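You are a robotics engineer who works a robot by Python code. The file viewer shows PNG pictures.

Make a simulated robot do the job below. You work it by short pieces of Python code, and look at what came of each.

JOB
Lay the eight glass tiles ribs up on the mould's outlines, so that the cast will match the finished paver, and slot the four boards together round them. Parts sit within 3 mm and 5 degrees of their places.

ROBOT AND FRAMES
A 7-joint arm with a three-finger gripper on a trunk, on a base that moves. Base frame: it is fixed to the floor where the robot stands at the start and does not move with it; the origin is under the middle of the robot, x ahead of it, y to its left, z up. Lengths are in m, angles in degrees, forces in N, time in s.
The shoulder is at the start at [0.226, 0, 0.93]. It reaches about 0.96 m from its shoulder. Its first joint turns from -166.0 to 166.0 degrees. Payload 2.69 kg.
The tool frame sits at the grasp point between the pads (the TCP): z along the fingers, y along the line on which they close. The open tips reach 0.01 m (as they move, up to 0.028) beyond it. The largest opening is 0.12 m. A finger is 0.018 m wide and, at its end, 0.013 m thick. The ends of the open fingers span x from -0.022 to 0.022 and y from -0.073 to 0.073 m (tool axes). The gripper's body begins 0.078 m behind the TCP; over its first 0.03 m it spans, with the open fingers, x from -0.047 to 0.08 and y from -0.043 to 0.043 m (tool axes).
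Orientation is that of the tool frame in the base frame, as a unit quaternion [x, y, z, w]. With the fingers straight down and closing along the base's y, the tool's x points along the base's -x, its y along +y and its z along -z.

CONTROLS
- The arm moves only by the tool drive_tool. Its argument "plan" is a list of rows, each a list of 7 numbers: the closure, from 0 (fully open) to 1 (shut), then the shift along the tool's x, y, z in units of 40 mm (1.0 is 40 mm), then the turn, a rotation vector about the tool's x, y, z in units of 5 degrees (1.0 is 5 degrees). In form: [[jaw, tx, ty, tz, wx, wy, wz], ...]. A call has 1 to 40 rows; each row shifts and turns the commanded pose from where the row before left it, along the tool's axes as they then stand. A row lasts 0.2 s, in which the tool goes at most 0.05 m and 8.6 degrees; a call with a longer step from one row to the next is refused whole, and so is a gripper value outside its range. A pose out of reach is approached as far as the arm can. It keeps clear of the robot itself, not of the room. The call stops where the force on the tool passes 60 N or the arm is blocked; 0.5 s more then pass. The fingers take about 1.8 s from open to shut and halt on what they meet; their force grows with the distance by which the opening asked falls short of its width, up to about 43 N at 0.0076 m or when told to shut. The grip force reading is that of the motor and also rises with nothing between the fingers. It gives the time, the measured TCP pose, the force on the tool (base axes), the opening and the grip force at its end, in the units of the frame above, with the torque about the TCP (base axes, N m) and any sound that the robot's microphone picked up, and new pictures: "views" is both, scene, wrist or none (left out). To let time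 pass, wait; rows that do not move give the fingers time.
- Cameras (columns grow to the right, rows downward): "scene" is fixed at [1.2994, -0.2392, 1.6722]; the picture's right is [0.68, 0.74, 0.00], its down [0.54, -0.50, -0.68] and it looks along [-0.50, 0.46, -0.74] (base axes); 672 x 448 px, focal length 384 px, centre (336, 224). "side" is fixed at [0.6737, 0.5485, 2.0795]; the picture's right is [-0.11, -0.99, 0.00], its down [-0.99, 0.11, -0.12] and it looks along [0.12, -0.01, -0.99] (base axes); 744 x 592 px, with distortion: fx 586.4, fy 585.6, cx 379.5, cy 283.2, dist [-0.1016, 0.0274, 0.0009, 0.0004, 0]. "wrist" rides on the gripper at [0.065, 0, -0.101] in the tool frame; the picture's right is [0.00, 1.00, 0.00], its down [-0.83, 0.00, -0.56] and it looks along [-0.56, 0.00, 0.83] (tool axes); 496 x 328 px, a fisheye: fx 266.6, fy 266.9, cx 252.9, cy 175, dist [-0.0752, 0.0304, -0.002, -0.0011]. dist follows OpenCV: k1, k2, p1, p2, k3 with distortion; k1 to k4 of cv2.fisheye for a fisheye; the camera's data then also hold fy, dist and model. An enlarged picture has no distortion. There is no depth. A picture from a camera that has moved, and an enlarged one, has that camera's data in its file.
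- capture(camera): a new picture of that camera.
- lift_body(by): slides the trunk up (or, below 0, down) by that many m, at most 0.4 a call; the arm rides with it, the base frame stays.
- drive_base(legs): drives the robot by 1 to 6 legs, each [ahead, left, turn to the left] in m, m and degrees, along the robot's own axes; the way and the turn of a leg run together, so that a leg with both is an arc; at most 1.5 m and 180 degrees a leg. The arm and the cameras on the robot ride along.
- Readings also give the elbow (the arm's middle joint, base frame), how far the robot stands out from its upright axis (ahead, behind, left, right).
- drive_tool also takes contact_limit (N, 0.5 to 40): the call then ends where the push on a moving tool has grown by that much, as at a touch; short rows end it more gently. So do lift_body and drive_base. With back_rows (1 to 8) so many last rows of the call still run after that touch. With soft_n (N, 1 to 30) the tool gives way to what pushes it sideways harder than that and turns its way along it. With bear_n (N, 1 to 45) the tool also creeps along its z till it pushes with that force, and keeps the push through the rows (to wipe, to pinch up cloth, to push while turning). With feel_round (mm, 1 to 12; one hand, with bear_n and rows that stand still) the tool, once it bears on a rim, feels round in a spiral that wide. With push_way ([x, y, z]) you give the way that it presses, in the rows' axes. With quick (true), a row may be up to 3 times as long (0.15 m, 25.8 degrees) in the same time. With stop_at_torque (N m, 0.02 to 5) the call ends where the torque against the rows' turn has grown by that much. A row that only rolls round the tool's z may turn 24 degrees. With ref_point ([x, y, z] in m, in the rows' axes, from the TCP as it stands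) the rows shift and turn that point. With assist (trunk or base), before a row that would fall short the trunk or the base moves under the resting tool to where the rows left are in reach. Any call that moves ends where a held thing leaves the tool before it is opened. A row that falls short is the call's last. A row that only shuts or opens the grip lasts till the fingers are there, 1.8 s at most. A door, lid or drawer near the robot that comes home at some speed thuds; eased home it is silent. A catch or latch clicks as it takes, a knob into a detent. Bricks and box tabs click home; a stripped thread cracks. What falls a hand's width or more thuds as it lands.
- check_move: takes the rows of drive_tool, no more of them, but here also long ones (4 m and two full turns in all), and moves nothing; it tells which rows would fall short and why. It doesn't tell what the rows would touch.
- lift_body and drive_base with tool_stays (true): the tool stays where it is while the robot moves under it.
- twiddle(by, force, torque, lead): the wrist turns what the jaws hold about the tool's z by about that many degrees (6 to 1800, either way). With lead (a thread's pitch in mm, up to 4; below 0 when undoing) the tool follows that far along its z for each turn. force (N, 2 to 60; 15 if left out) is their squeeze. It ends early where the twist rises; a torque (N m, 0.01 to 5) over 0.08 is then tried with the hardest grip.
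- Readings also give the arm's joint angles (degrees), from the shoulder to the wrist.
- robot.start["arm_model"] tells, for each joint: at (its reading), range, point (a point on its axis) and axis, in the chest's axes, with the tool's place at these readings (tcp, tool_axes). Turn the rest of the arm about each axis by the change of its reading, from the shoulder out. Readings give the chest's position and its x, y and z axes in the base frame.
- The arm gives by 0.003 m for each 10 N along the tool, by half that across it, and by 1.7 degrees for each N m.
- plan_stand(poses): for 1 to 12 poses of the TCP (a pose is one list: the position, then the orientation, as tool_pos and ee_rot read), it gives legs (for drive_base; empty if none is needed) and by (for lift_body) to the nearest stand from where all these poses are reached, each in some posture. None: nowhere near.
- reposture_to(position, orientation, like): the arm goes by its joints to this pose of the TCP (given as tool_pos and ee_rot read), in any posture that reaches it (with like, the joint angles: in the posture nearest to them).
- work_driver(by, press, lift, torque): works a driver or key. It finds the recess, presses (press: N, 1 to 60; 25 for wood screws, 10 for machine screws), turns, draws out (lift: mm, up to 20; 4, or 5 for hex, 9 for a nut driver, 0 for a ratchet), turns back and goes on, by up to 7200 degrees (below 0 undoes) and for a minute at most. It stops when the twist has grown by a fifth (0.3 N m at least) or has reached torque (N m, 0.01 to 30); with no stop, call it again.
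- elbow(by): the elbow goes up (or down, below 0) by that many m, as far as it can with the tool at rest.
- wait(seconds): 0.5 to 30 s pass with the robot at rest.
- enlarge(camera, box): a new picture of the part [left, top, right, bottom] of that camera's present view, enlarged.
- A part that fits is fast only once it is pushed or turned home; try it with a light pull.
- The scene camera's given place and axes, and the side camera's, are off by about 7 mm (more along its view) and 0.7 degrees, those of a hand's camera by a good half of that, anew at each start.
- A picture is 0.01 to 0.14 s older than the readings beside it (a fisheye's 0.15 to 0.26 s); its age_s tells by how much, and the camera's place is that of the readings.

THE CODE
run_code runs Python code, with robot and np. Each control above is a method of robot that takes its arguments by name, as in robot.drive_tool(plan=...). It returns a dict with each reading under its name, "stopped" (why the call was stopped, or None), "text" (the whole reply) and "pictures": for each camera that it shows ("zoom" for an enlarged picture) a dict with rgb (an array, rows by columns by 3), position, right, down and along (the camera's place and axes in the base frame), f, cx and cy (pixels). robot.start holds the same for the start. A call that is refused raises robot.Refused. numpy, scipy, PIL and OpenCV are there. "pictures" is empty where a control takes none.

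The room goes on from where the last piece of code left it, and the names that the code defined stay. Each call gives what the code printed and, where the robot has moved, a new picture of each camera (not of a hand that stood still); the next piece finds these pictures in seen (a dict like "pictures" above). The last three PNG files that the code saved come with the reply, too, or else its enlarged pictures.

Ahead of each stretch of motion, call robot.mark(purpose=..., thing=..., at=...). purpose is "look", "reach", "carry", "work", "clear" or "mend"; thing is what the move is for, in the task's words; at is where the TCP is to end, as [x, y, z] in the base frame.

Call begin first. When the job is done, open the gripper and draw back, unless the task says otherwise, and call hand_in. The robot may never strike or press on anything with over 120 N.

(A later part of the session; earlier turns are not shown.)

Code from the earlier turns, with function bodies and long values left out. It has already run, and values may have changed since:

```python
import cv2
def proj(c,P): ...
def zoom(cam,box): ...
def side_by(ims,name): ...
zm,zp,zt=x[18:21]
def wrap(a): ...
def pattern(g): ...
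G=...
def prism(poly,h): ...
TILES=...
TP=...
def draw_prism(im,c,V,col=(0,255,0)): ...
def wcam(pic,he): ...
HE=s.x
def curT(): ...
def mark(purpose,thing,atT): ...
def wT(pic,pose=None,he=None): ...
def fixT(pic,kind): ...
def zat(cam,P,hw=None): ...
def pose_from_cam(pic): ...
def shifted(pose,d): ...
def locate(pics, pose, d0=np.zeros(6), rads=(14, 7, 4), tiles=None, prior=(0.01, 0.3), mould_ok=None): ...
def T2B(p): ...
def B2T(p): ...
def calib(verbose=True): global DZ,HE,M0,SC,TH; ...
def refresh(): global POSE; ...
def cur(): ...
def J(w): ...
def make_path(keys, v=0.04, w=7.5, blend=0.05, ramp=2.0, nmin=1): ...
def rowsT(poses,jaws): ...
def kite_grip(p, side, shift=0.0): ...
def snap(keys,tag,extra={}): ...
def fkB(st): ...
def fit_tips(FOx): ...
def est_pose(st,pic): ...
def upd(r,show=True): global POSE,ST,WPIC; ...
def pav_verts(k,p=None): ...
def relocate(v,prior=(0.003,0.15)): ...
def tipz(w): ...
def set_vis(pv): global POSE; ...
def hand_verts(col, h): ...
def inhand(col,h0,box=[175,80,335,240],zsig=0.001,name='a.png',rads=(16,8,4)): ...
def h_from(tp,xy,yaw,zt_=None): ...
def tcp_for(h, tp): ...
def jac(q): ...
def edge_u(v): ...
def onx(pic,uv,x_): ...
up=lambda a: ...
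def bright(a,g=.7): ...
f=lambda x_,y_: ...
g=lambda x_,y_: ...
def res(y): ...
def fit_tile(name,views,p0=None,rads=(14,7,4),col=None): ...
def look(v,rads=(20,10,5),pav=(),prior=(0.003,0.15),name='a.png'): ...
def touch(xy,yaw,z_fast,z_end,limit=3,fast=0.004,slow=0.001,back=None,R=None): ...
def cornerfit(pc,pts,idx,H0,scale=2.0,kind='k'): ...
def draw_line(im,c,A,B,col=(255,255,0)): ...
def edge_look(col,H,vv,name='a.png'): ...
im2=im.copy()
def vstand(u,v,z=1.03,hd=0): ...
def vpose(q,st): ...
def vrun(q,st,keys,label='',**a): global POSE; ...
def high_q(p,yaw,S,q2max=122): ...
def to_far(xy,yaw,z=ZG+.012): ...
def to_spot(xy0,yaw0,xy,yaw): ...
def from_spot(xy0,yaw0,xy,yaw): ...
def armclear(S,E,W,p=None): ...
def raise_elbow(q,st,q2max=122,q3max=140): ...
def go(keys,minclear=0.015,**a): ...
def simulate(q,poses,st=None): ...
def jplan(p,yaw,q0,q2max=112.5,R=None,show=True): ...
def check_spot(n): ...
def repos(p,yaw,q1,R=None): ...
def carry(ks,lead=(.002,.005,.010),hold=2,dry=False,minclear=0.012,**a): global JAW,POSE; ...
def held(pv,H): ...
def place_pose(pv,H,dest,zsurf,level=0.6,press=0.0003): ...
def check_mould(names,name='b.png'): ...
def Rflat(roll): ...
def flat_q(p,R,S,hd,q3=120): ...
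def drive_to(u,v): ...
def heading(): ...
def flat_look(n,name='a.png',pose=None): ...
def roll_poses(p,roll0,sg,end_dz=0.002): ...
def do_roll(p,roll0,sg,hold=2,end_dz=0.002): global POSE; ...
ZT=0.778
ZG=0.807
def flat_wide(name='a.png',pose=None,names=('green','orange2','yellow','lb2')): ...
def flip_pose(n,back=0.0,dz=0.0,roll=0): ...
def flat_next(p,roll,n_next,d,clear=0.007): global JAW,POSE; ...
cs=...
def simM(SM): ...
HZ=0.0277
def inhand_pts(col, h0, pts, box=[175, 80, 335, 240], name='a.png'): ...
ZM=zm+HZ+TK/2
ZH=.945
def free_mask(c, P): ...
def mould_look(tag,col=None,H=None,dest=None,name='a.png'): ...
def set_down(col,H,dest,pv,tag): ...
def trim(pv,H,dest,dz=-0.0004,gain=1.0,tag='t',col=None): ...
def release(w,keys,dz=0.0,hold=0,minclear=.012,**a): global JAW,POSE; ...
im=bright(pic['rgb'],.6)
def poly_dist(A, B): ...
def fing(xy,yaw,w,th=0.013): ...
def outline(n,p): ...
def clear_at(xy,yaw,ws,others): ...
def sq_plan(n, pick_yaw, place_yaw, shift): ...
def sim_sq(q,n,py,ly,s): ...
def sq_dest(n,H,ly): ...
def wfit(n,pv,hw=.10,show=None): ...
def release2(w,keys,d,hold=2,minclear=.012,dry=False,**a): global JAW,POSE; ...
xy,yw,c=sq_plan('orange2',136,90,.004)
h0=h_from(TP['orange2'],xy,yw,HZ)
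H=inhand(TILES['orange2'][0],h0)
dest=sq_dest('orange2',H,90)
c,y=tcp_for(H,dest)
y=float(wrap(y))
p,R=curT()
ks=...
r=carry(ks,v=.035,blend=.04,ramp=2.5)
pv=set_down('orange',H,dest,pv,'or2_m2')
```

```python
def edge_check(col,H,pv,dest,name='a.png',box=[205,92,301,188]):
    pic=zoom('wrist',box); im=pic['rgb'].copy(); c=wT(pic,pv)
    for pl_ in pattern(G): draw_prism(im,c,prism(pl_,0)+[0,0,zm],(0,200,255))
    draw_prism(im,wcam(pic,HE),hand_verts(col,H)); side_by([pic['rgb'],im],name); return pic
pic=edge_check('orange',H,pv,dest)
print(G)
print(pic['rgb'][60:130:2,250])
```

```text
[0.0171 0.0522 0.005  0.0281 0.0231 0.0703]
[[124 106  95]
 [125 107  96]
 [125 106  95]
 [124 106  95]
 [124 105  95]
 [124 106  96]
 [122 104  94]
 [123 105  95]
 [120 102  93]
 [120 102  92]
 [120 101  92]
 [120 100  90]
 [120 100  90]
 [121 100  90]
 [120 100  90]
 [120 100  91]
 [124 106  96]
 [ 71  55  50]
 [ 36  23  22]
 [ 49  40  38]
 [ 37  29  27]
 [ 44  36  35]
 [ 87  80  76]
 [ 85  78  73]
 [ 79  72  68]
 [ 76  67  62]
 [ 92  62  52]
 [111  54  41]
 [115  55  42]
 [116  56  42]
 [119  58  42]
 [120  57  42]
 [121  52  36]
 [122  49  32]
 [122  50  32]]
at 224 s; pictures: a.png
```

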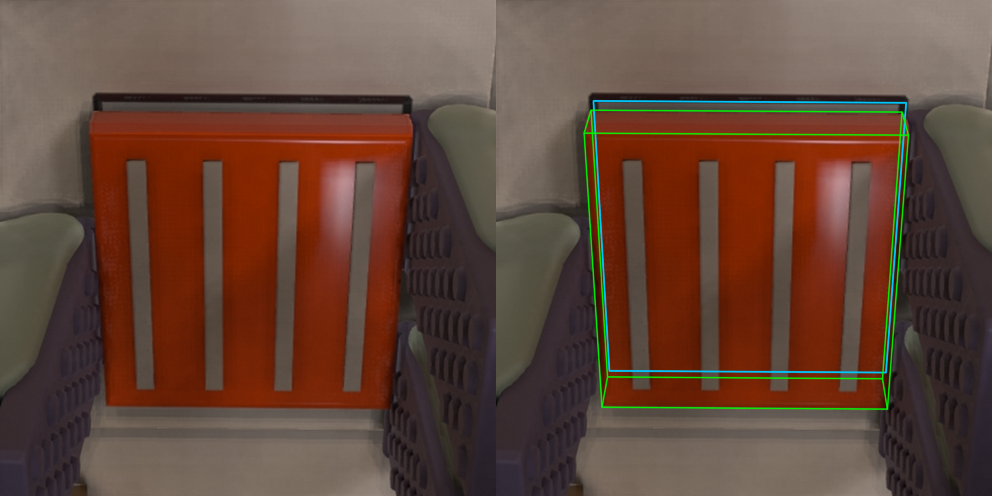

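```python
set_vis(pv); p,R=curT()
xy,yw,c=sq_plan('orange1',181,180,-.004); print(xy,yw,c)
keys=[(p+[-0.001,0.000,.03],R,J(.042)),(np.array([-0.07,0.02,ZH]),98,J(.046)),(np.array([-0.325,-0.335,ZH]),170),(np.r_[xy,ZG+0.07],yw),(np.r_[xy,ZG+0.03],yw)]
mark('reach','orange glass tile',np.r_[xy,ZG+0.03])
r=release2(.042,keys,[-.0002,-.0009,-0.0004],v=.04,blend=.04)
if r:
    check_mould(['red','blue','lb2','orange2'])
    v=snap(['orange1'],'or1_pre'); pv=look(v)
```

```text
[-0.3444 -0.3734] 181.27538874719463 [ 0.0562 -0.0522]
24 rows; card [99. 36. 64.] end q [  13.  106.   98.   93.   75.   81. -105.] margins [124.  12.  49.  47.  79.  16.  67.]
stop: None | t 228.9 | T [-347.1 -372.3  832.3] yaw -178.9 z-axis [ 0.003  0.007 -1.   ] | F [-0.6, 0.5, 0.1] w 0.0462 0.0
   q [12.6, 105.6, 98.5, 93.2, 74.8, 81.4, -105.1] elbow [-0.292 -0.02   1.116] shoulder [-0.625  0.097  1.022] clear [0.225 0.235 0.462] {}
   err [-2.7  1.1 -4.7]
red [-34.3  -0.2] 180.2 44 0.1
    off by [ 0.22 -0.16] 0.17
blue [34.8 -0.8] -0.8 58 0.67
    off by [ 0.24 -0.77] -0.8
lb2 [51.9 52.8] -0.2 76 0.38
    off by [-0.27  0.59] -0.16
orange2 [-52.3  51.1] 0.0 45 0.48
    off by [-0.14 -1.08] 0.04
vision-reading [ 2.1 -0.5  2. ] [-0.    0.01  0.01] pose [-345.1 -372.8  834.3] n [38]
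at 229 s; pictures: scene, wrist, side, b.png, a.png
```

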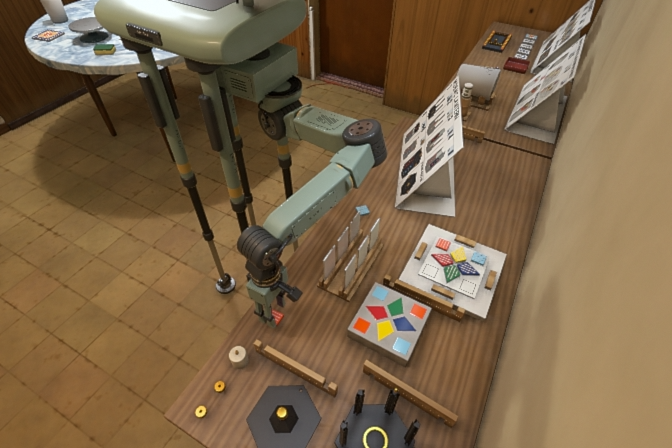

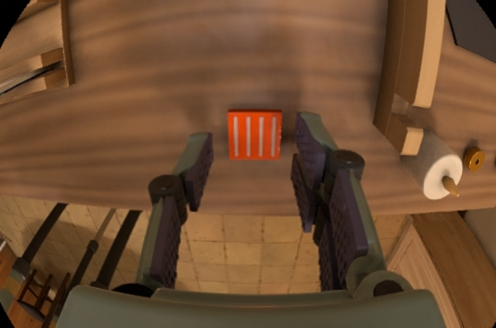

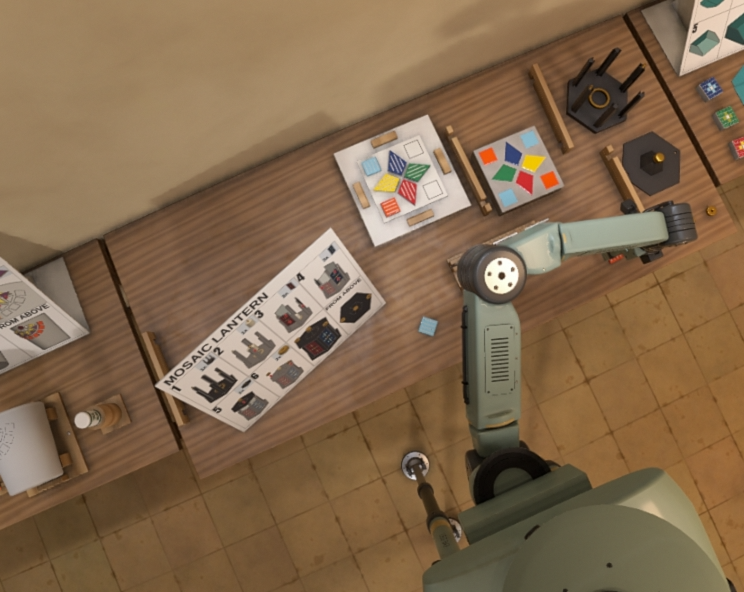

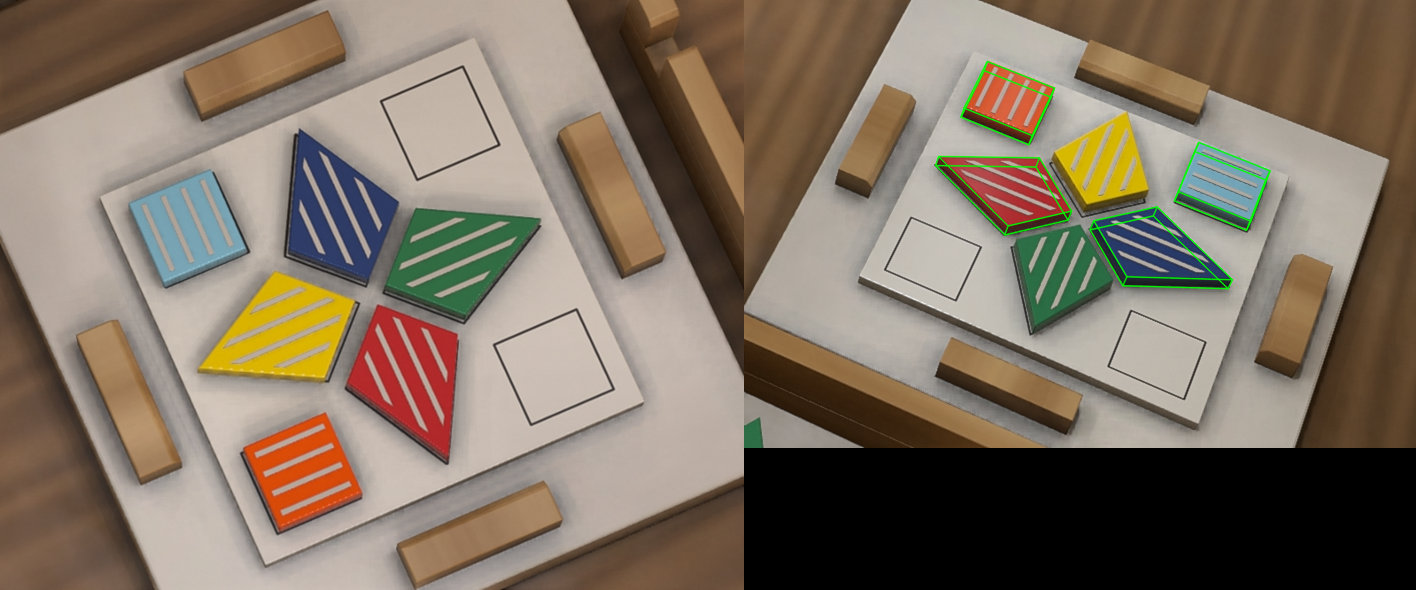

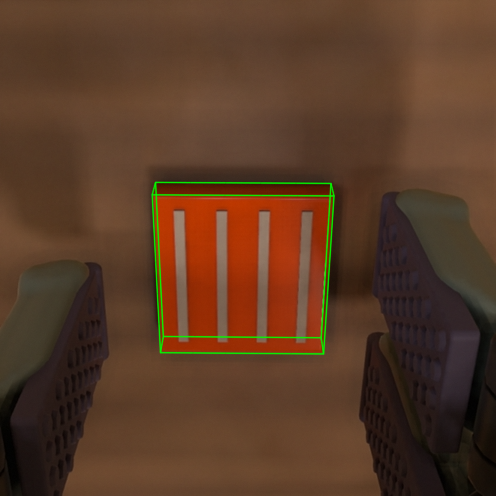

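```python
set_vis(pv); mark('reach','orange glass tile',np.r_[xy,ZG])
r=go([(np.r_[xy,ZG+.014],yw),(np.r_[xy,ZG+.001],yw)],v=.008,ramp=1.5,blend=.005,then_jaw=J(.030),minclear=.005)
h0=h_from(TP['orange1'],xy,yw,HZ); print(h0)
H=inhand('orange',h0)
```

```text
stop: None | t 231.4 | T [-346.4 -371.9  807.7] yaw -178.9 z-axis [ 0.    -0.006 -1.   ] | F [-0.5, 0.6, 0.8] w 0.0339 16.7
   q [12.4, 103.8, 100.2, 94.1, 76.8, 78.8, -105.6] elbow [-0.29  -0.018  1.102] shoulder [-0.625  0.097  1.022] clear [0.216 0.226 0.455] {}
   7 rows, err [-2.   1.4 -0.3] [-0.35 -0.01 -0.18] mean F [0.24, 0.11, -0.04]
[-0.004  -0.      0.0277  0.    ]
in hand [-4.3  -0.12 28.56] 0.17 54 0.51
at 231 s; pictures: scene, wrist, side, a.png
```

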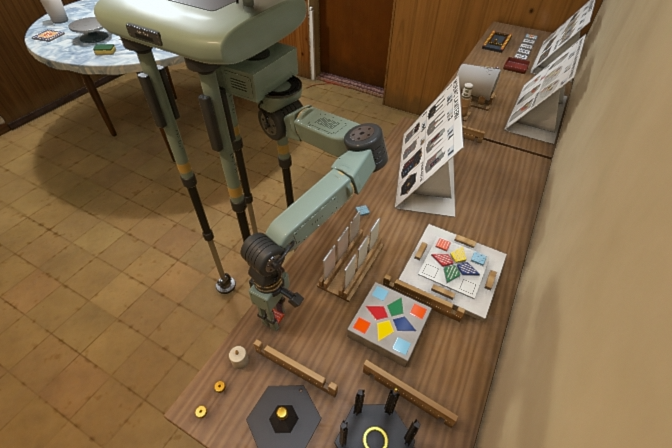

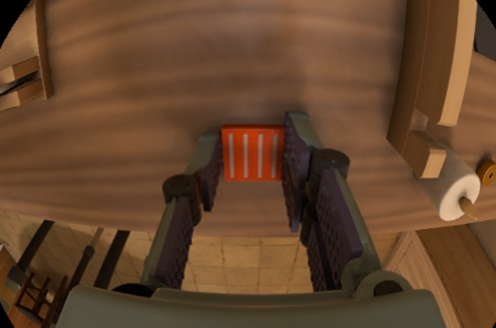

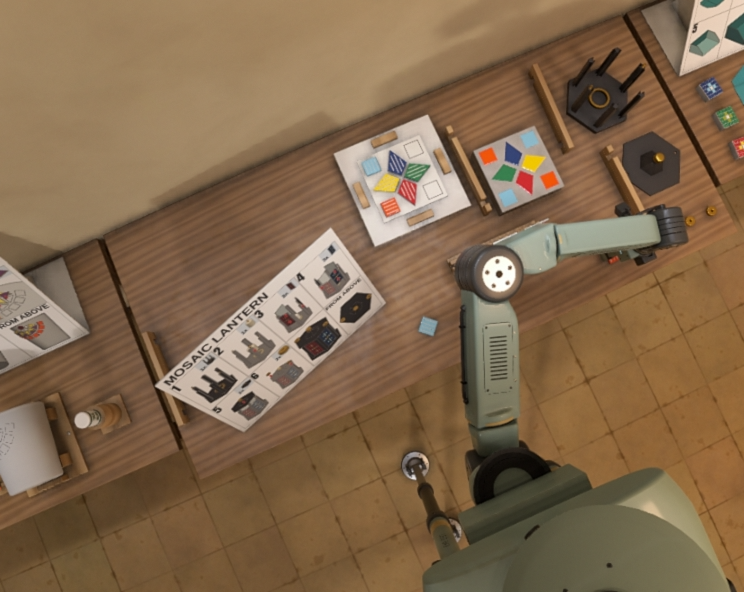

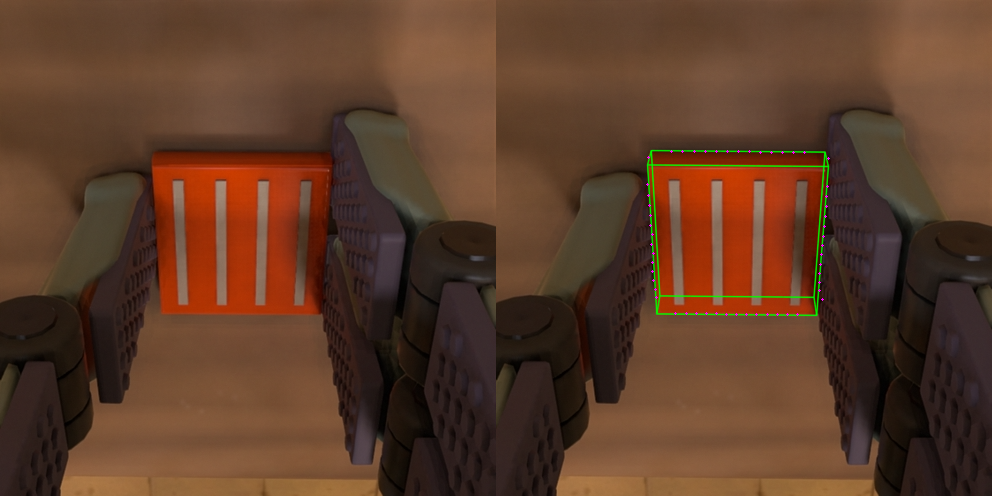

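```python
p,R=curT()
cs=[zat('scene',p+R@[.03,0,-.10],.13),zat('side',[.12,-.05,.80],.14)]
im=cs[0]['rgb'].copy()
for x in (.06,.08,.10,.12):
    A=np.array([p+R@[x,0,z] for z in (-.07,-.16)]); q_=proj(cs[0],A).astype(int); cv2.line(im,tuple(map(int,q_[0])),tuple(map(int,q_[1])),(0,255,0),1)
im2=cs[1]['rgb'].copy()
for u in (.15,.17,.19):
    A=np.array([[u,-.2,ZT],[u,.1,ZT]]); q_=proj(cs[1],A).astype(int); cv2.line(im2,tuple(map(int,q_[0])),tuple(map(int,q_[1])),(0,255,0),1)
side_by([im,im2],'a.png')
```

```text
Traceback (most recent call last):
  File "code114", line 2, in <module>
    cs=[zat('scene',p+R@[.03,0,-.10],.13),zat('side',[.12,-.05,.80],.14)]
        ~~~^^^^^^^^^^^^^^^^^^^^^^^^^^^^^^
  File "code21", line 13, in zat
    return fixT(pz(cam,u,v,hw),'s' if cam=='side' else 'c')
                ~~^^^^^^^^^^^^
  File "code5", line 18, in pz
    return zoom(cam,[round(u-hw),round(v-hh),round(u+hw),round(v+hh)])
  File "code4", line 41, in zoom
    def zoom(cam,box): return robot.enlarge(camera=cam,box=[int(b) for b in box])['pictures']['zoom']
                              ~~~~~~~~~~~~~^^^^^^^^^^^^^^^^^^^^^^^^^^^^^^^^^^^^^^
Refused: the box must be [left, top, right, bottom]
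at 231 s; pictures: none, as the robot has not moved
```

```python
cs=[zat('scene',p+R@[.03,0,-.10],56),zat('side',[.12,-.05,.80],70)]
im=cs[0]['rgb'].copy()
for x in (.06,.08,.10,.12):
    A=np.array([p+R@[x,0,z] for z in (-.07,-.16)]); q_=proj(cs[0],A).astype(int); cv2.line(im,tuple(map(int,q_[0])),tuple(map(int,q_[1])),(0,255,0),1)
im2=cs[1]['rgb'].copy()
for u in (.15,.17,.19):
    A=np.array([[u,-.2,ZT],[u,.1,ZT]]); q_=proj(cs[1],A).astype(int); cv2.line(im2,tuple(map(int,q_[0])),tuple(map(int,q_[1])),(0,255,0),1)
side_by([im,im2],'a.png')
```

```text
at 231 s; pictures: a.png
```

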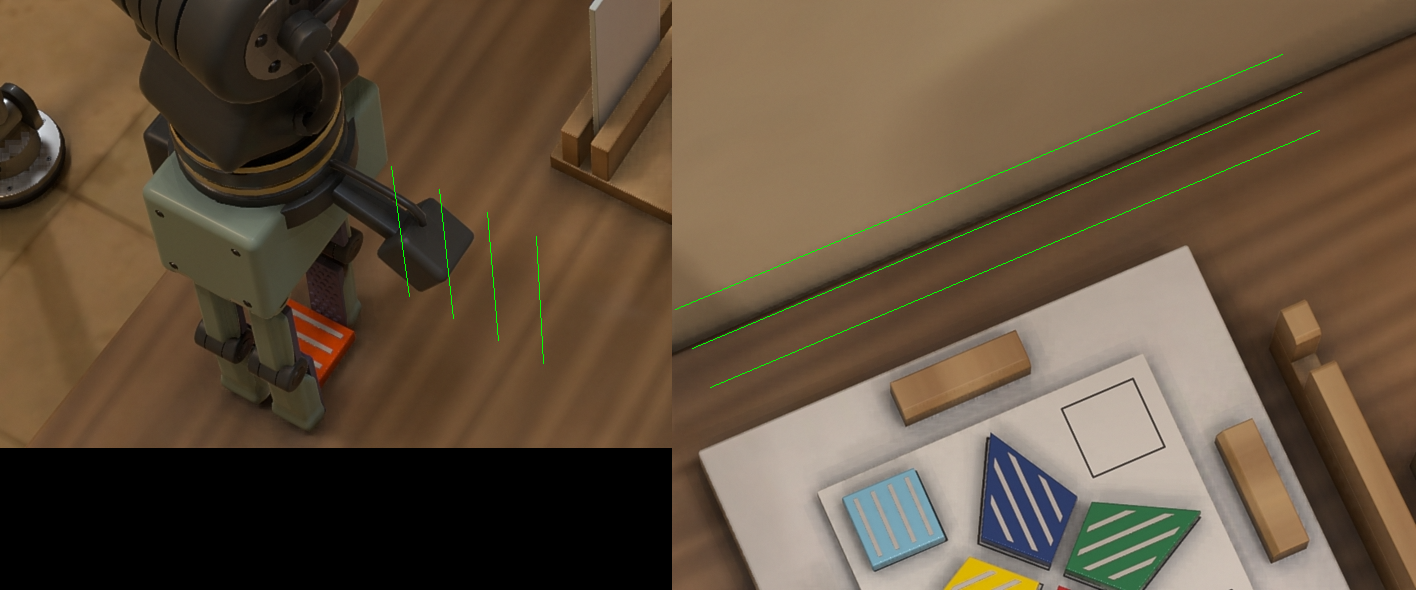

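```python
dest=sq_dest('orange1',H,180); c,y=tcp_for(H,dest); y=float(y%360); print(dest,c,y)
p,R=curT()
mark('carry','orange glass tile',np.r_[c,ZM])
ks=[(np.r_[p[:2]+[.006,.003],ZG+.06],yw),(np.array([-0.29,-0.335,ZH-.01]),181),(np.array([0.0,-0.095,ZH-.02]),y),(np.r_[c,ZM+.045],y),(np.r_[c,ZM+.016],y)]
r=carry(ks,v=.035,blend=.04,ramp=2.5)
if r:
    H2=inhand('orange',H,name='b.png'); pv=mould_look('or1_m',col='orange',H=H,dest=dest)
```

```text
[  0.0522  -0.0522 360.    ] [ 0.0565 -0.0523] 180.16918908710002
26 rows; card [108. 101. 209.] end q [ -9.  98.  97.  42.  79.  92. -33.] margins [150.  12.  47.  39.  85.  20.  66.]
stop: None | t 236.8 | T [ 56.3 -51.8 851.1] yaw -179.8 z-axis [ 0.001  0.006 -1.   ] | F [-0.4, -0.5, -0.4] w 0.0339 16.0
   q [-9.3, 98.8, 98.2, 42.4, 78.4, 91.1, -33.2] elbow [-0.268  0.117  1.069] shoulder [-0.625  0.097  1.022] clear [0.108 0.1   0.211] {}
   err [-0.2  0.5  0.6] [ 0.34 -0.04 -0.01]
in hand [-4.78 -0.08 29.47] -0.3 52 0.3
vision-reading [ 0.1 -1.   0.9] [0.01 0.08 0.05] pose [ 56.4 -52.8 852. ] yaw -179.79 [-0.0007  0.006  -1.    ] n [7, 0, 0, 29] res 0.18
held tile at [ 52.1 -52.5 823.5] 0.0  off by [-0.1 -0.3] 0.0  gap 16.6
at 237 s; pictures: scene, wrist, side, b.png, a.png
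```

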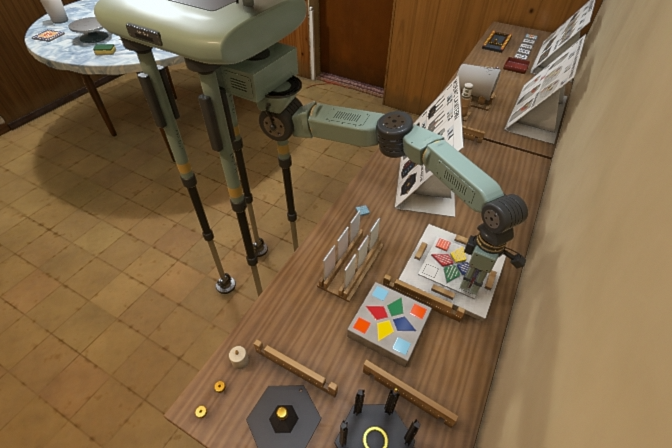

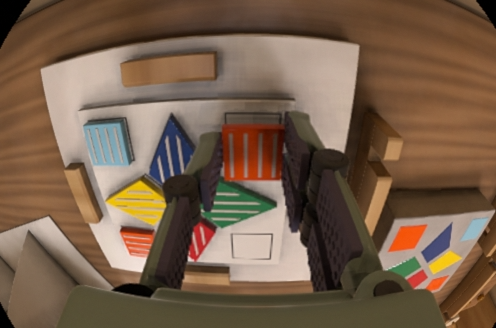

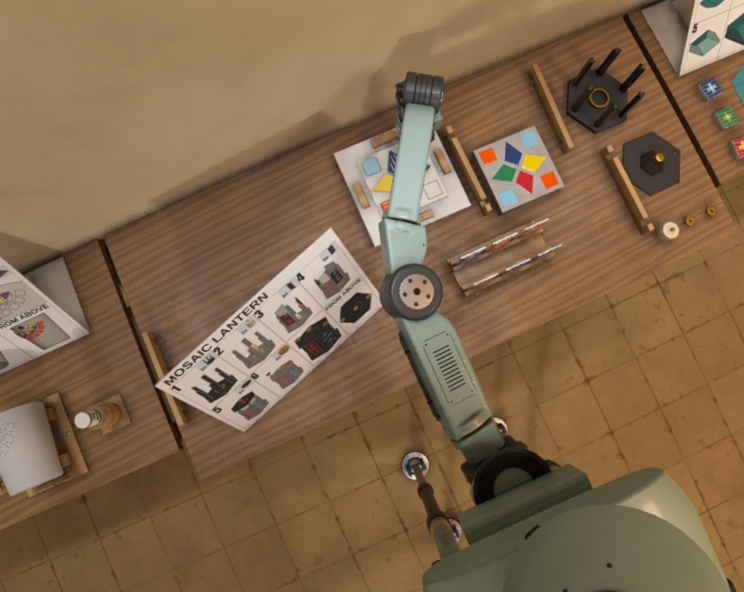

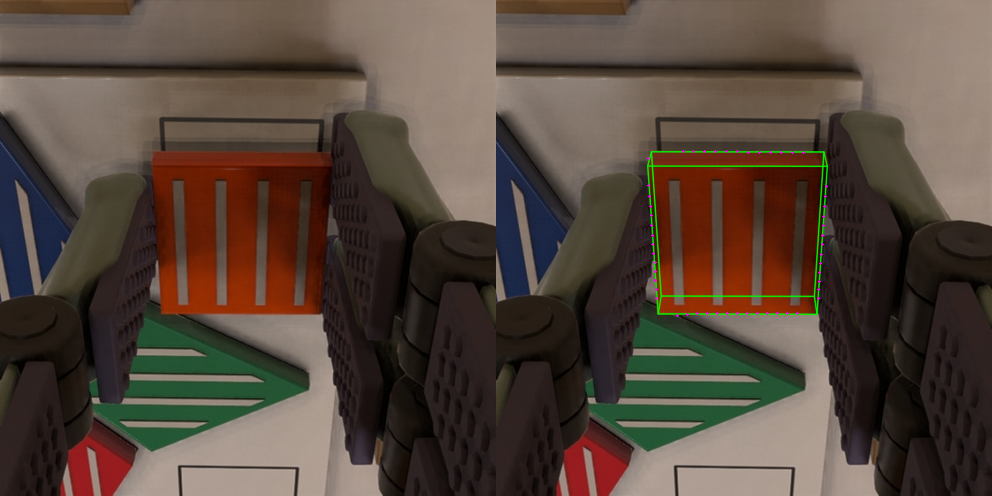

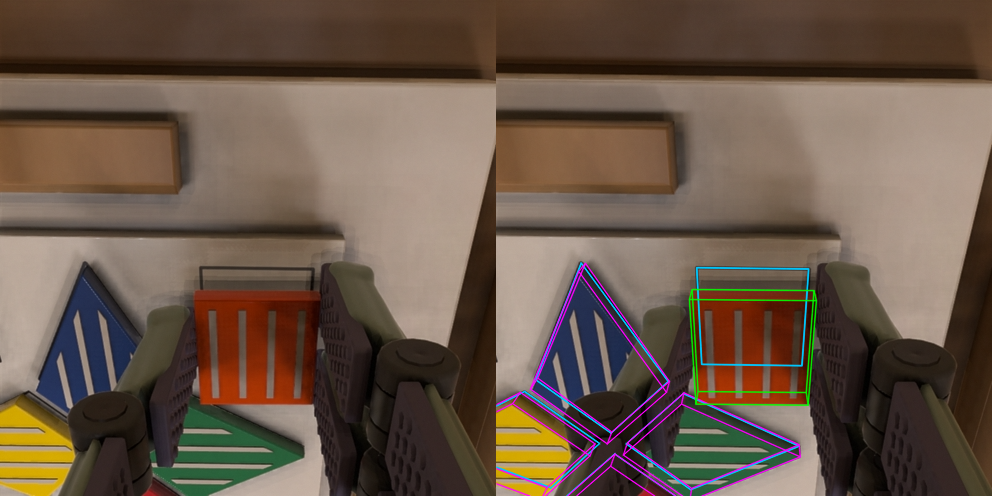

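```python
pv=set_down('orange',H,dest,pv,'or1_m2'); pic=edge_check('orange',H,pv,dest,name='b.png',box=[205,102,301,198])
```

```text
held at [ 52.1 -52.5 823.5] 0.0 off by [-0.1 -0.3] 0.0 gap 16.6
stop: None | t 238.5 | T [ 55.3 -50.3 834. ] yaw -179.8 z-axis [-0.001 -0.006 -1.   ] | F [0.2, 0.3, -0.5] w 0.0339 16.8
   q [-10.0, 97.4, 98.4, 43.4, 78.5, 89.5, -33.5] elbow [-0.269  0.121  1.067] shoulder [-0.625  0.097  1.022] clear [0.106 0.095 0.211] {}
   8 rows, err [-1.2  2.1 -1.6] [-0.5   0.06 -0.02] mean F [0.63, 0.38, -0.3]
vision-reading [ 0.2 -1.5  1.1] [-0.    0.11  0.03] pose [ 55.5 -51.7 835.1] yaw -179.82 [-0.0032 -0.0063 -1.    ] n [0, 0, 0, 28] res 0.21
held tile at [ 51.1 -51.8 806.5] 0.0  off by [-1.1  0.4] 0.0  gap -0.3
at 239 s; pictures: scene, wrist, side, a.png, b.png
```

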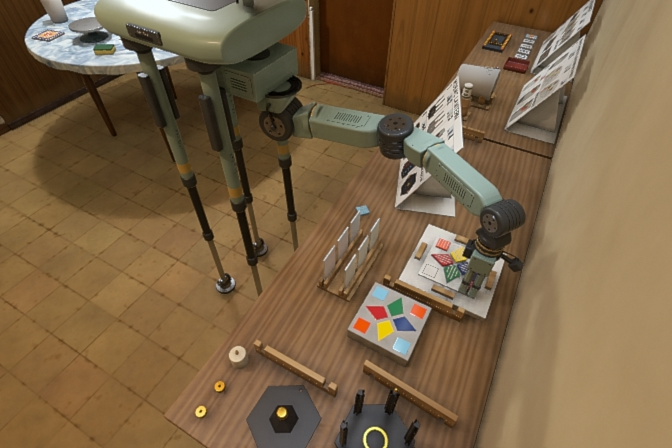

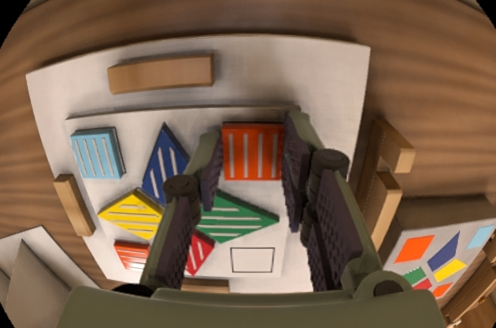

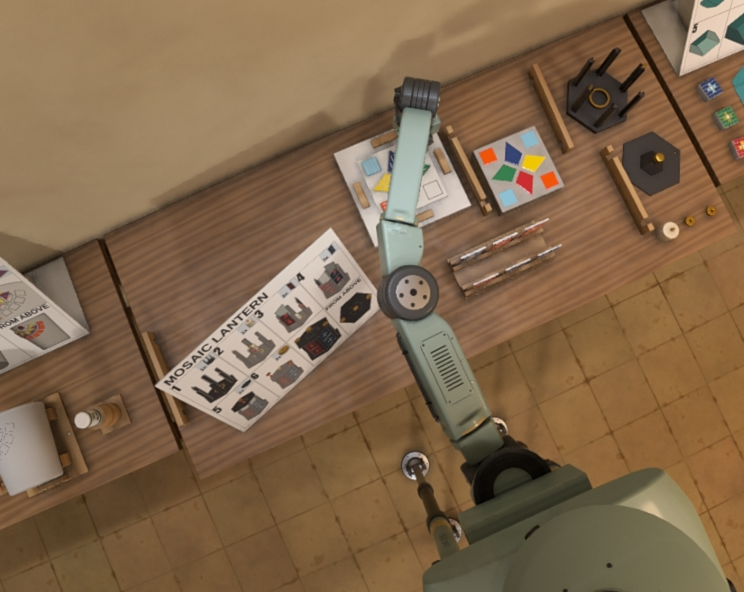

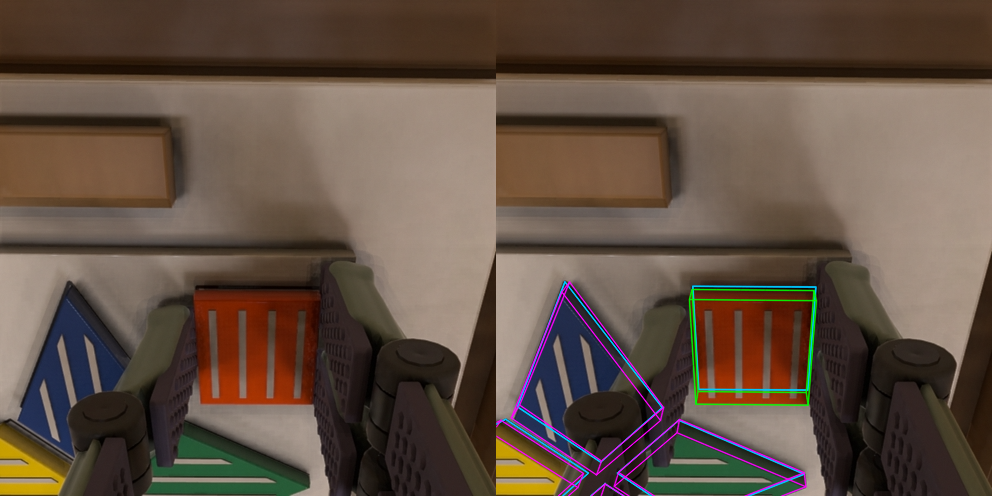

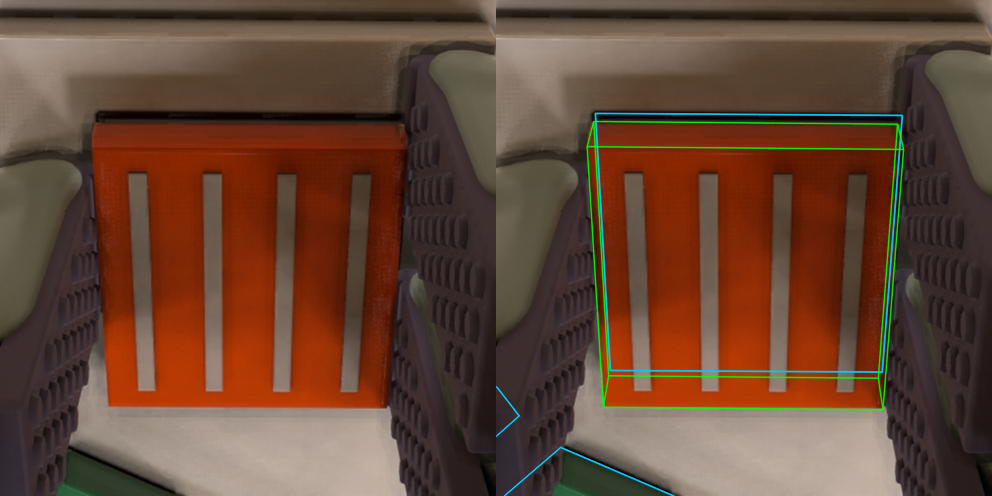

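```python
set_vis(pv); p,R=curT()
xy,yw,c=sq_plan('lb1',138,180,.004); print(xy,yw,c)
keys=[(p+[0,-0.0005,.03],R,J(.042)),(np.array([0.01,-0.03,ZH-.03]),176,J(.046)),(np.array([-0.29,0.066,ZH-.02]),143),(np.r_[xy,ZG+0.065],yw),(np.r_[xy,ZG+0.03],yw)]
mark('reach','light blue glass tile',np.r_[xy,ZG+0.03])
r=release2(.042,keys,[0,0,-0.0003],v=.04,blend=.04)
if r:
    try: check_mould(['blue','green','lb2','orange1'])
    except Exception as e: print(e)
    v=snap(['lb1'],'lb1_pre'); pv=look(v)
```

```text
[-0.3297  0.0849] 138.39997684466545 [-0.0562 -0.0522]
20 rows; card [106.  98.  61.] end q [-71. 100.  83. 142.  78.  86. -31.] margins [ 93.  15.  49.   5.  86.  22. 133.]
stop: None | t 242.8 | T [-329.    84.   836.2] yaw 138.4 z-axis [ 0.003  0.001 -1.   ] | F [0.0, 0.5, 0.4] w 0.0454 0.1
   q [-70.5, 99.5, 83.8, 142.6, 79.5, 86.2, -31.2] elbow [-0.467  0.415  1.091] shoulder [-0.625  0.096  1.027] clear [0.197 0.18  0.061] {}
   err [ 0.7 -0.9 -0.8]
blue [34.7 -0.8] -0.8 58 0.64
    off by [ 0.22 -0.76] -0.8
green [  0.5 -34.7] 270.2 48 0.46
    off by [ 0.54 -0.22] 0.24
lb2 [51.9 52.8] -0.2 76 0.4
    off by [-0.27  0.58] -0.2
orange1 [ 52.2 -52.1] -0.4 58 0.88
    off by [-0.01  0.09] -0.37
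vision-reading [-0.2 -1.9  2.2] [0.   0.   0.01] pose [-329.1   82.1  838.4] n [38]
at 243 s; pictures: scene, wrist, side, b.png, a.png
```

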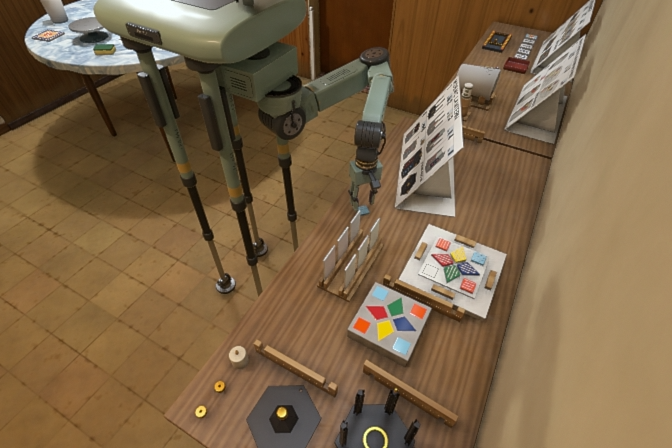

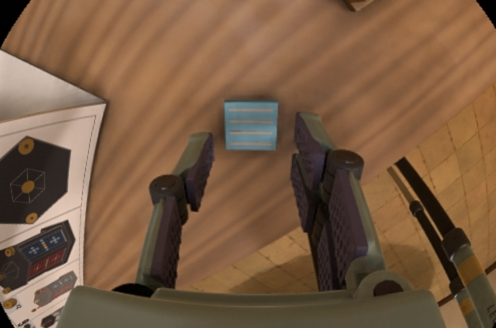

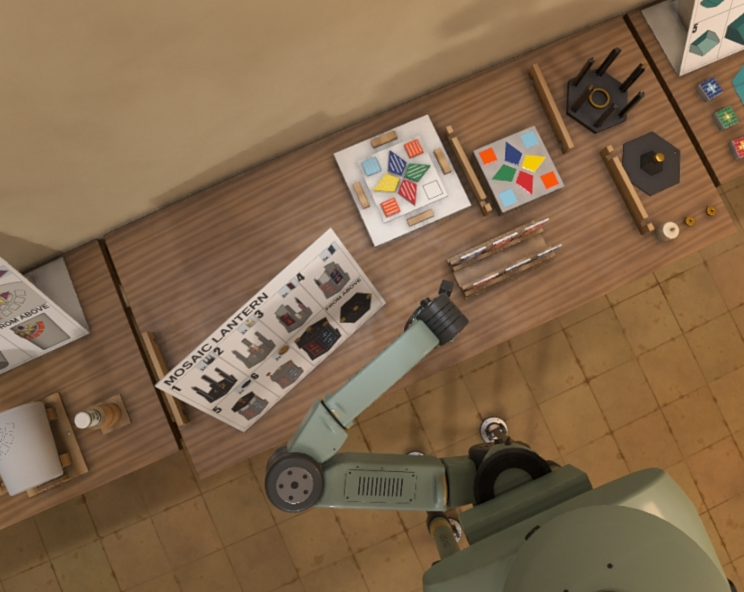

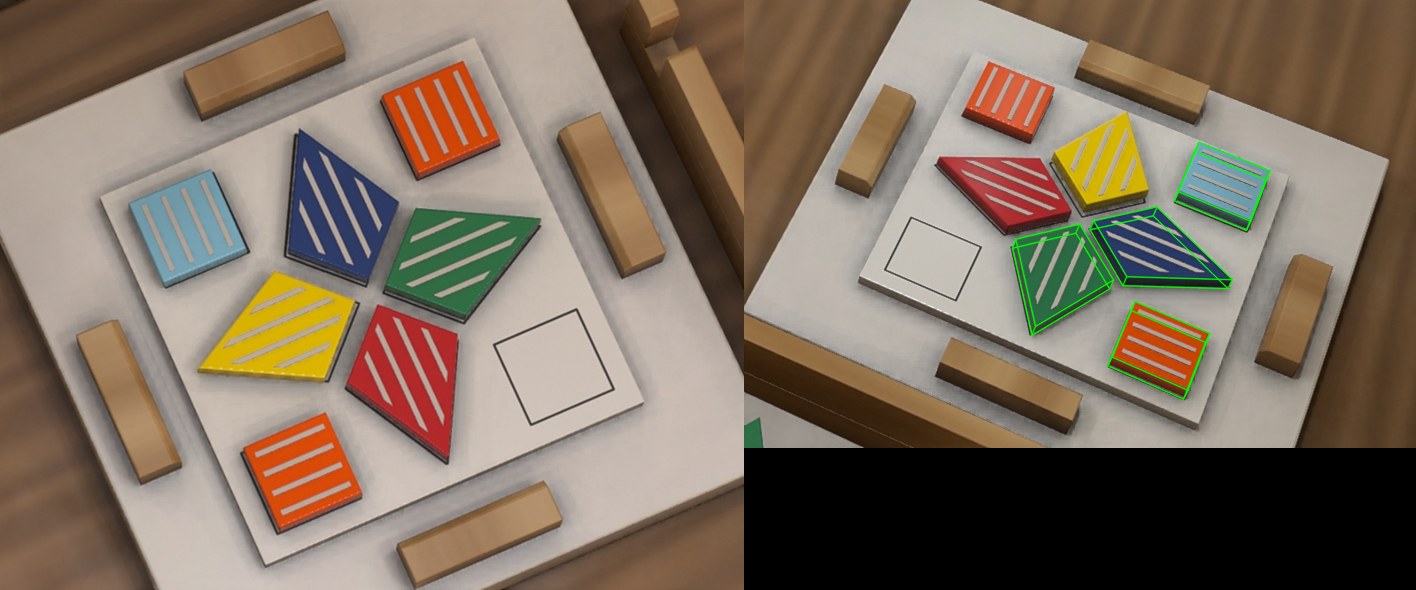

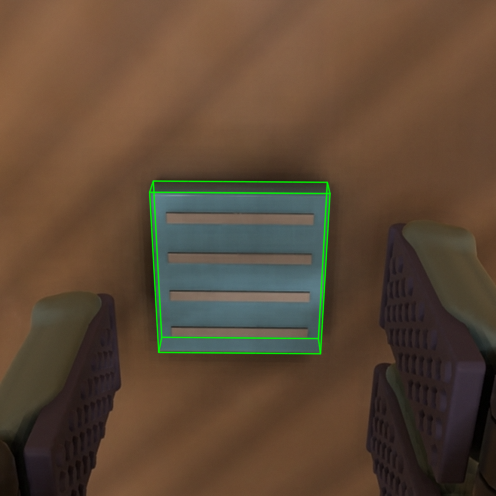

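```python
set_vis(pv); mark('reach','light blue glass tile',np.r_[xy,ZG])
r=go([(np.r_[xy,ZG+.014],yw),(np.r_[xy,ZG+.0007],yw)],v=.008,ramp=1.5,blend=.005,then_jaw=J(.030),minclear=.005)
h0=h_from(TP['lb1'],xy,yw,HZ); print(h0)
H=inhand('lb',h0)
BC={'b1':(-0.043,-0.1435),'b3':(-0.228,-0.461),'b2':(0.016,-0.386),'b4':(-0.201,0.654)}
BZ={}
for n,c_ in BC.items():
    BZ[n]=[zat('side',[*c_,0.80],66)]
    if n!='b4': BZ[n].append(zat('scene',[*c_,0.80],60))
side_by([BZ['b1'][0]['rgb'],BZ['b1'][1]['rgb']],'b.png'); side_by([BZ['b3'][0]['rgb'],BZ['b3'][1]['rgb']],'c.png')
```

```text
stop: None | t 245.0 | T [-330.3   88.9  807.9] yaw 138.4 z-axis [ 0.001 -0.001 -1.   ] | F [-1.3, -0.9, 10.1] w 0.0339 16.4
   q [-71.0, 97.8, 89.1, 143.2, 84.6, 84.2, -30.9] elbow [-0.474  0.42   1.074] shoulder [-0.625  0.096  1.027] clear [0.192 0.164 0.054] {}
   8 rows, err [-0.6  4.   0.2] [-0.05 -0.05  0.  ] mean F [-1.38, -0.77, 10.24]
[  0.004   -0.       0.0277 -90.    ]
in hand [ 4.99 -0.04 27.88] -89.71 49 0.41
at 245 s; pictures: scene, wrist, side, a.png, b.png, c.png
```

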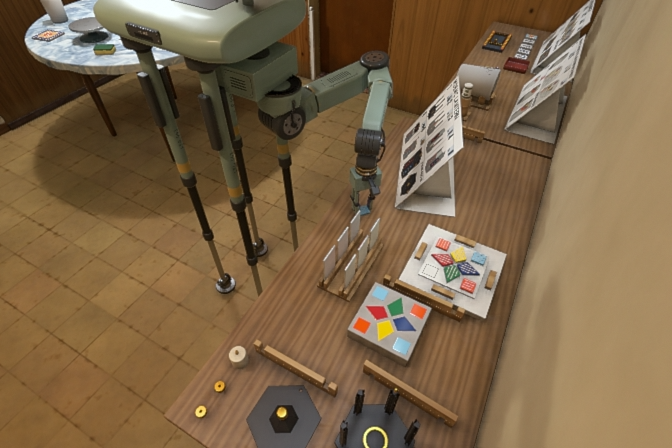

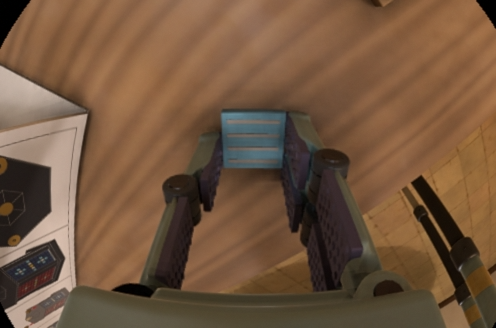

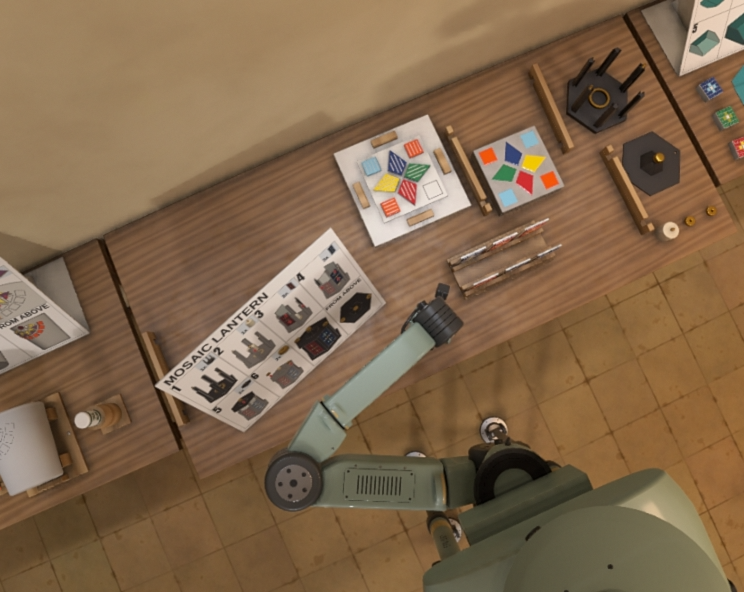

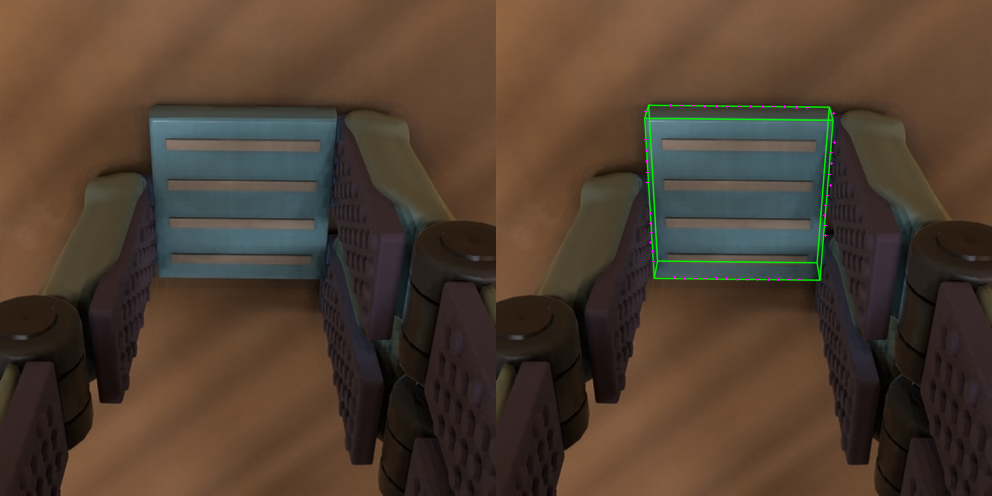

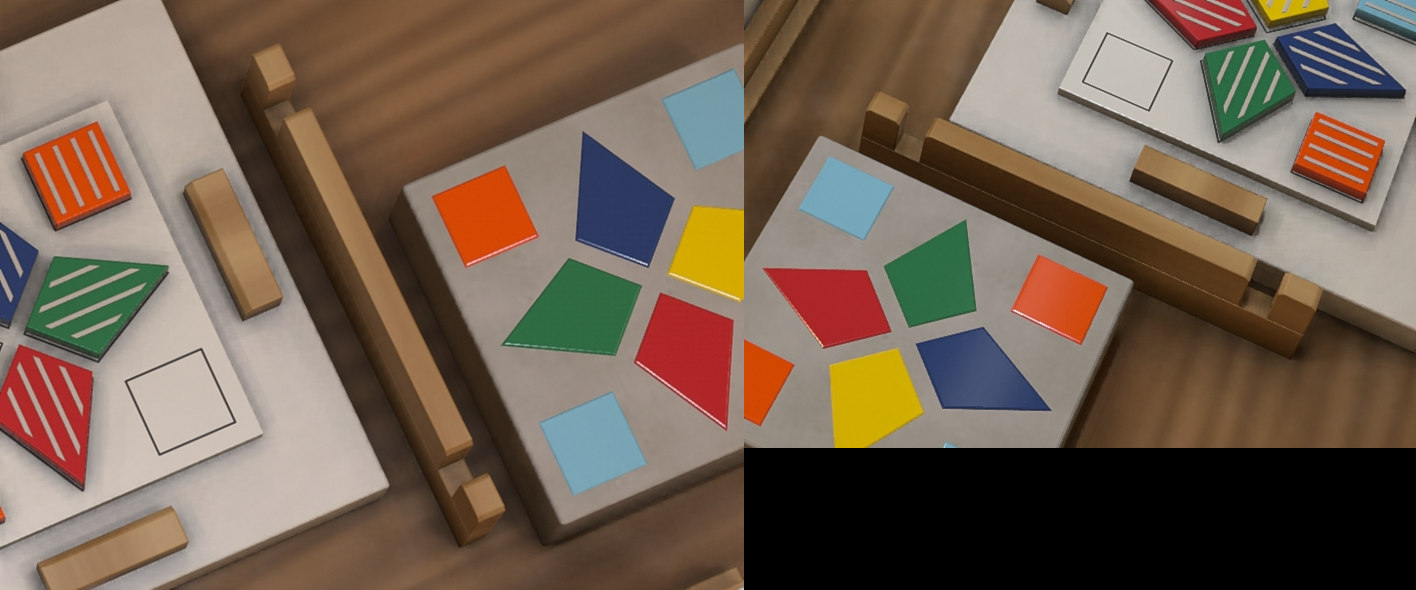

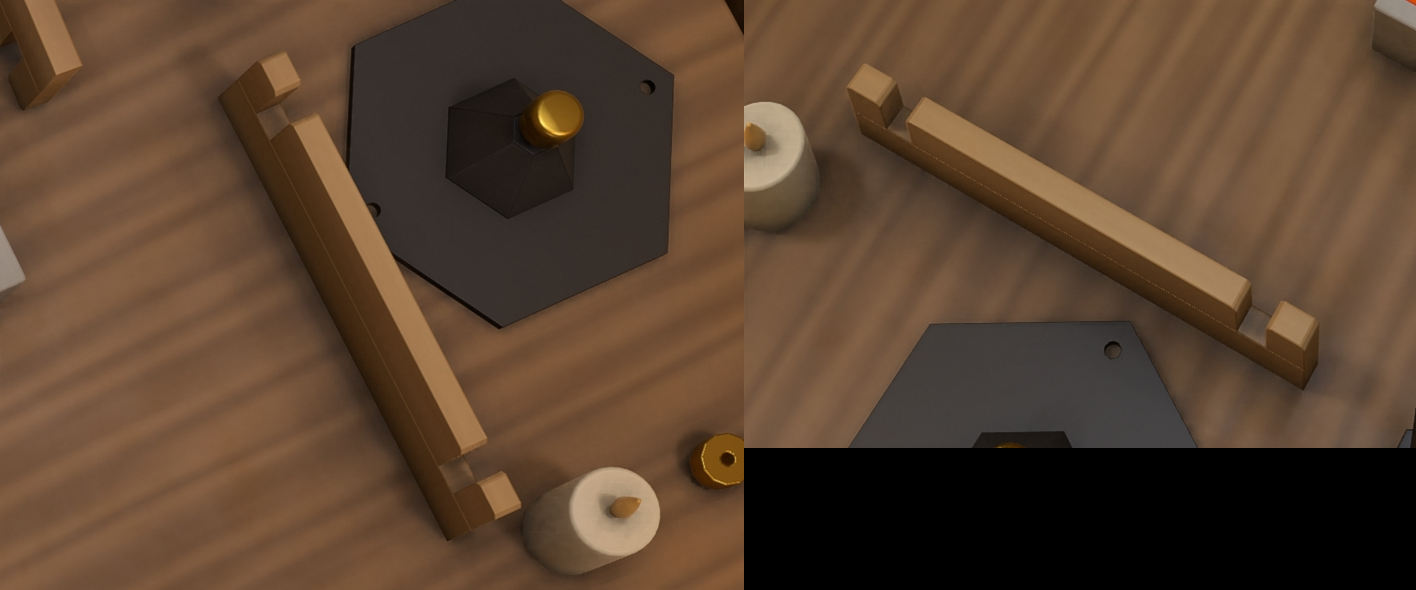

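```python
dest=sq_dest('lb1',H,180); c,y=tcp_for(H,dest); y=float(y%360); print(dest,c,y)
p,R=curT()
mark('carry','light blue glass tile',np.r_[c,ZM])
ks=[(np.r_[p[:2]+[.004,-.002],ZG+.06],yw),(np.array([-0.28,0.065,ZH]),146),(np.array([-0.10,-0.025,ZH]),y-5),(np.r_[c,ZM+.05],y),(np.r_[c,ZM+.02],y)]
r=carry(ks,v=.035,blend=.04,ramp=2.5)
if r:
    H2=inhand('lb',H,name='b.png'); pv=mould_look('lb1_m',col='lb',H=H,dest=dest)
```

```text
[ -0.0522  -0.0522 450.    ] [-0.0572 -0.0523] 180.29353800709566
21 rows; card [119.  99.  55.] end q [-27. 104.  96.  82.  75.  86. -55.] margins [ 93.  13.  51.   4.  80.  22. 117.]
stop: None | t 249.4 | T [-56.6 -49.4 850.9] yaw -179.5 z-axis [-0.004  0.002 -1.   ] | F [-0.8, -0.1, 0.1] w 0.0339 16.3
   q [-27.2, 103.8, 96.9, 82.2, 75.2, 85.4, -54.5] elbow [-0.296  0.224  1.109] shoulder [-0.625  0.096  1.026] clear [0.12  0.098 0.161] {}
   err [ 0.5  2.8 -3.6] [0.1  0.23 0.17]
in hand [ 4.74 -0.08 28.69] -89.72 53 0.37
Traceback (most recent call last):
  File "code120", line 7, in <module>
    H2=inhand('lb',H,name='b.png'); pv=mould_look('lb1_m',col='lb',H=H,dest=dest)
                                       ~~~~~~~~~~^^^^^^^^^^^^^^^^^^^^^^^^^^^^^^^^
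  File "code84", line 22, in mould_look
    d,ob,s=locate(pics,v['pose'],rads=(14,7,4),prior=(0.004,0.2),mould_ok=okf); v['ob']=ob; d,pv=relocate(v,(0.004,0.3))
                                                                                                 ~~~~~~~~^^^^^^^^^^^^^^^
  File "code24", line 37, in relocate
    s=least_squares(res,np.zeros(6),loss='soft_l1',x_scale=.001); return s.x,shifted(pose,s.x)
  File "code24", line 36, in res
    def res(d): return np.r_[np.concatenate([((proj(wT(pic,shifted(pose,d)),P)-q)*n).sum(1)/pic['f']*.2/(.0003*np.sqrt(len(P)/8)) for pic,P,q,n in v['ob'] if len(P)]),d[:3]/prior[0],d[3:]/np.radians(prior[1])]
                             ~~~~~~~~~~~~~~^^^^^^^^^^^^^^^^^^^^^^^^^^^^^^^^^^^^^^^^^^^^^^^^^^^^^^^^^^^^^^^^^^^^^^^^^^^^^^^^^^^^^^^^^^^^^^^^^^^^^^^^^^^^^^^^^^^^^^^^^^^
ValueError: need at least one array to concatenate
at 249 s; pictures: scene, wrist, side, b.png
```

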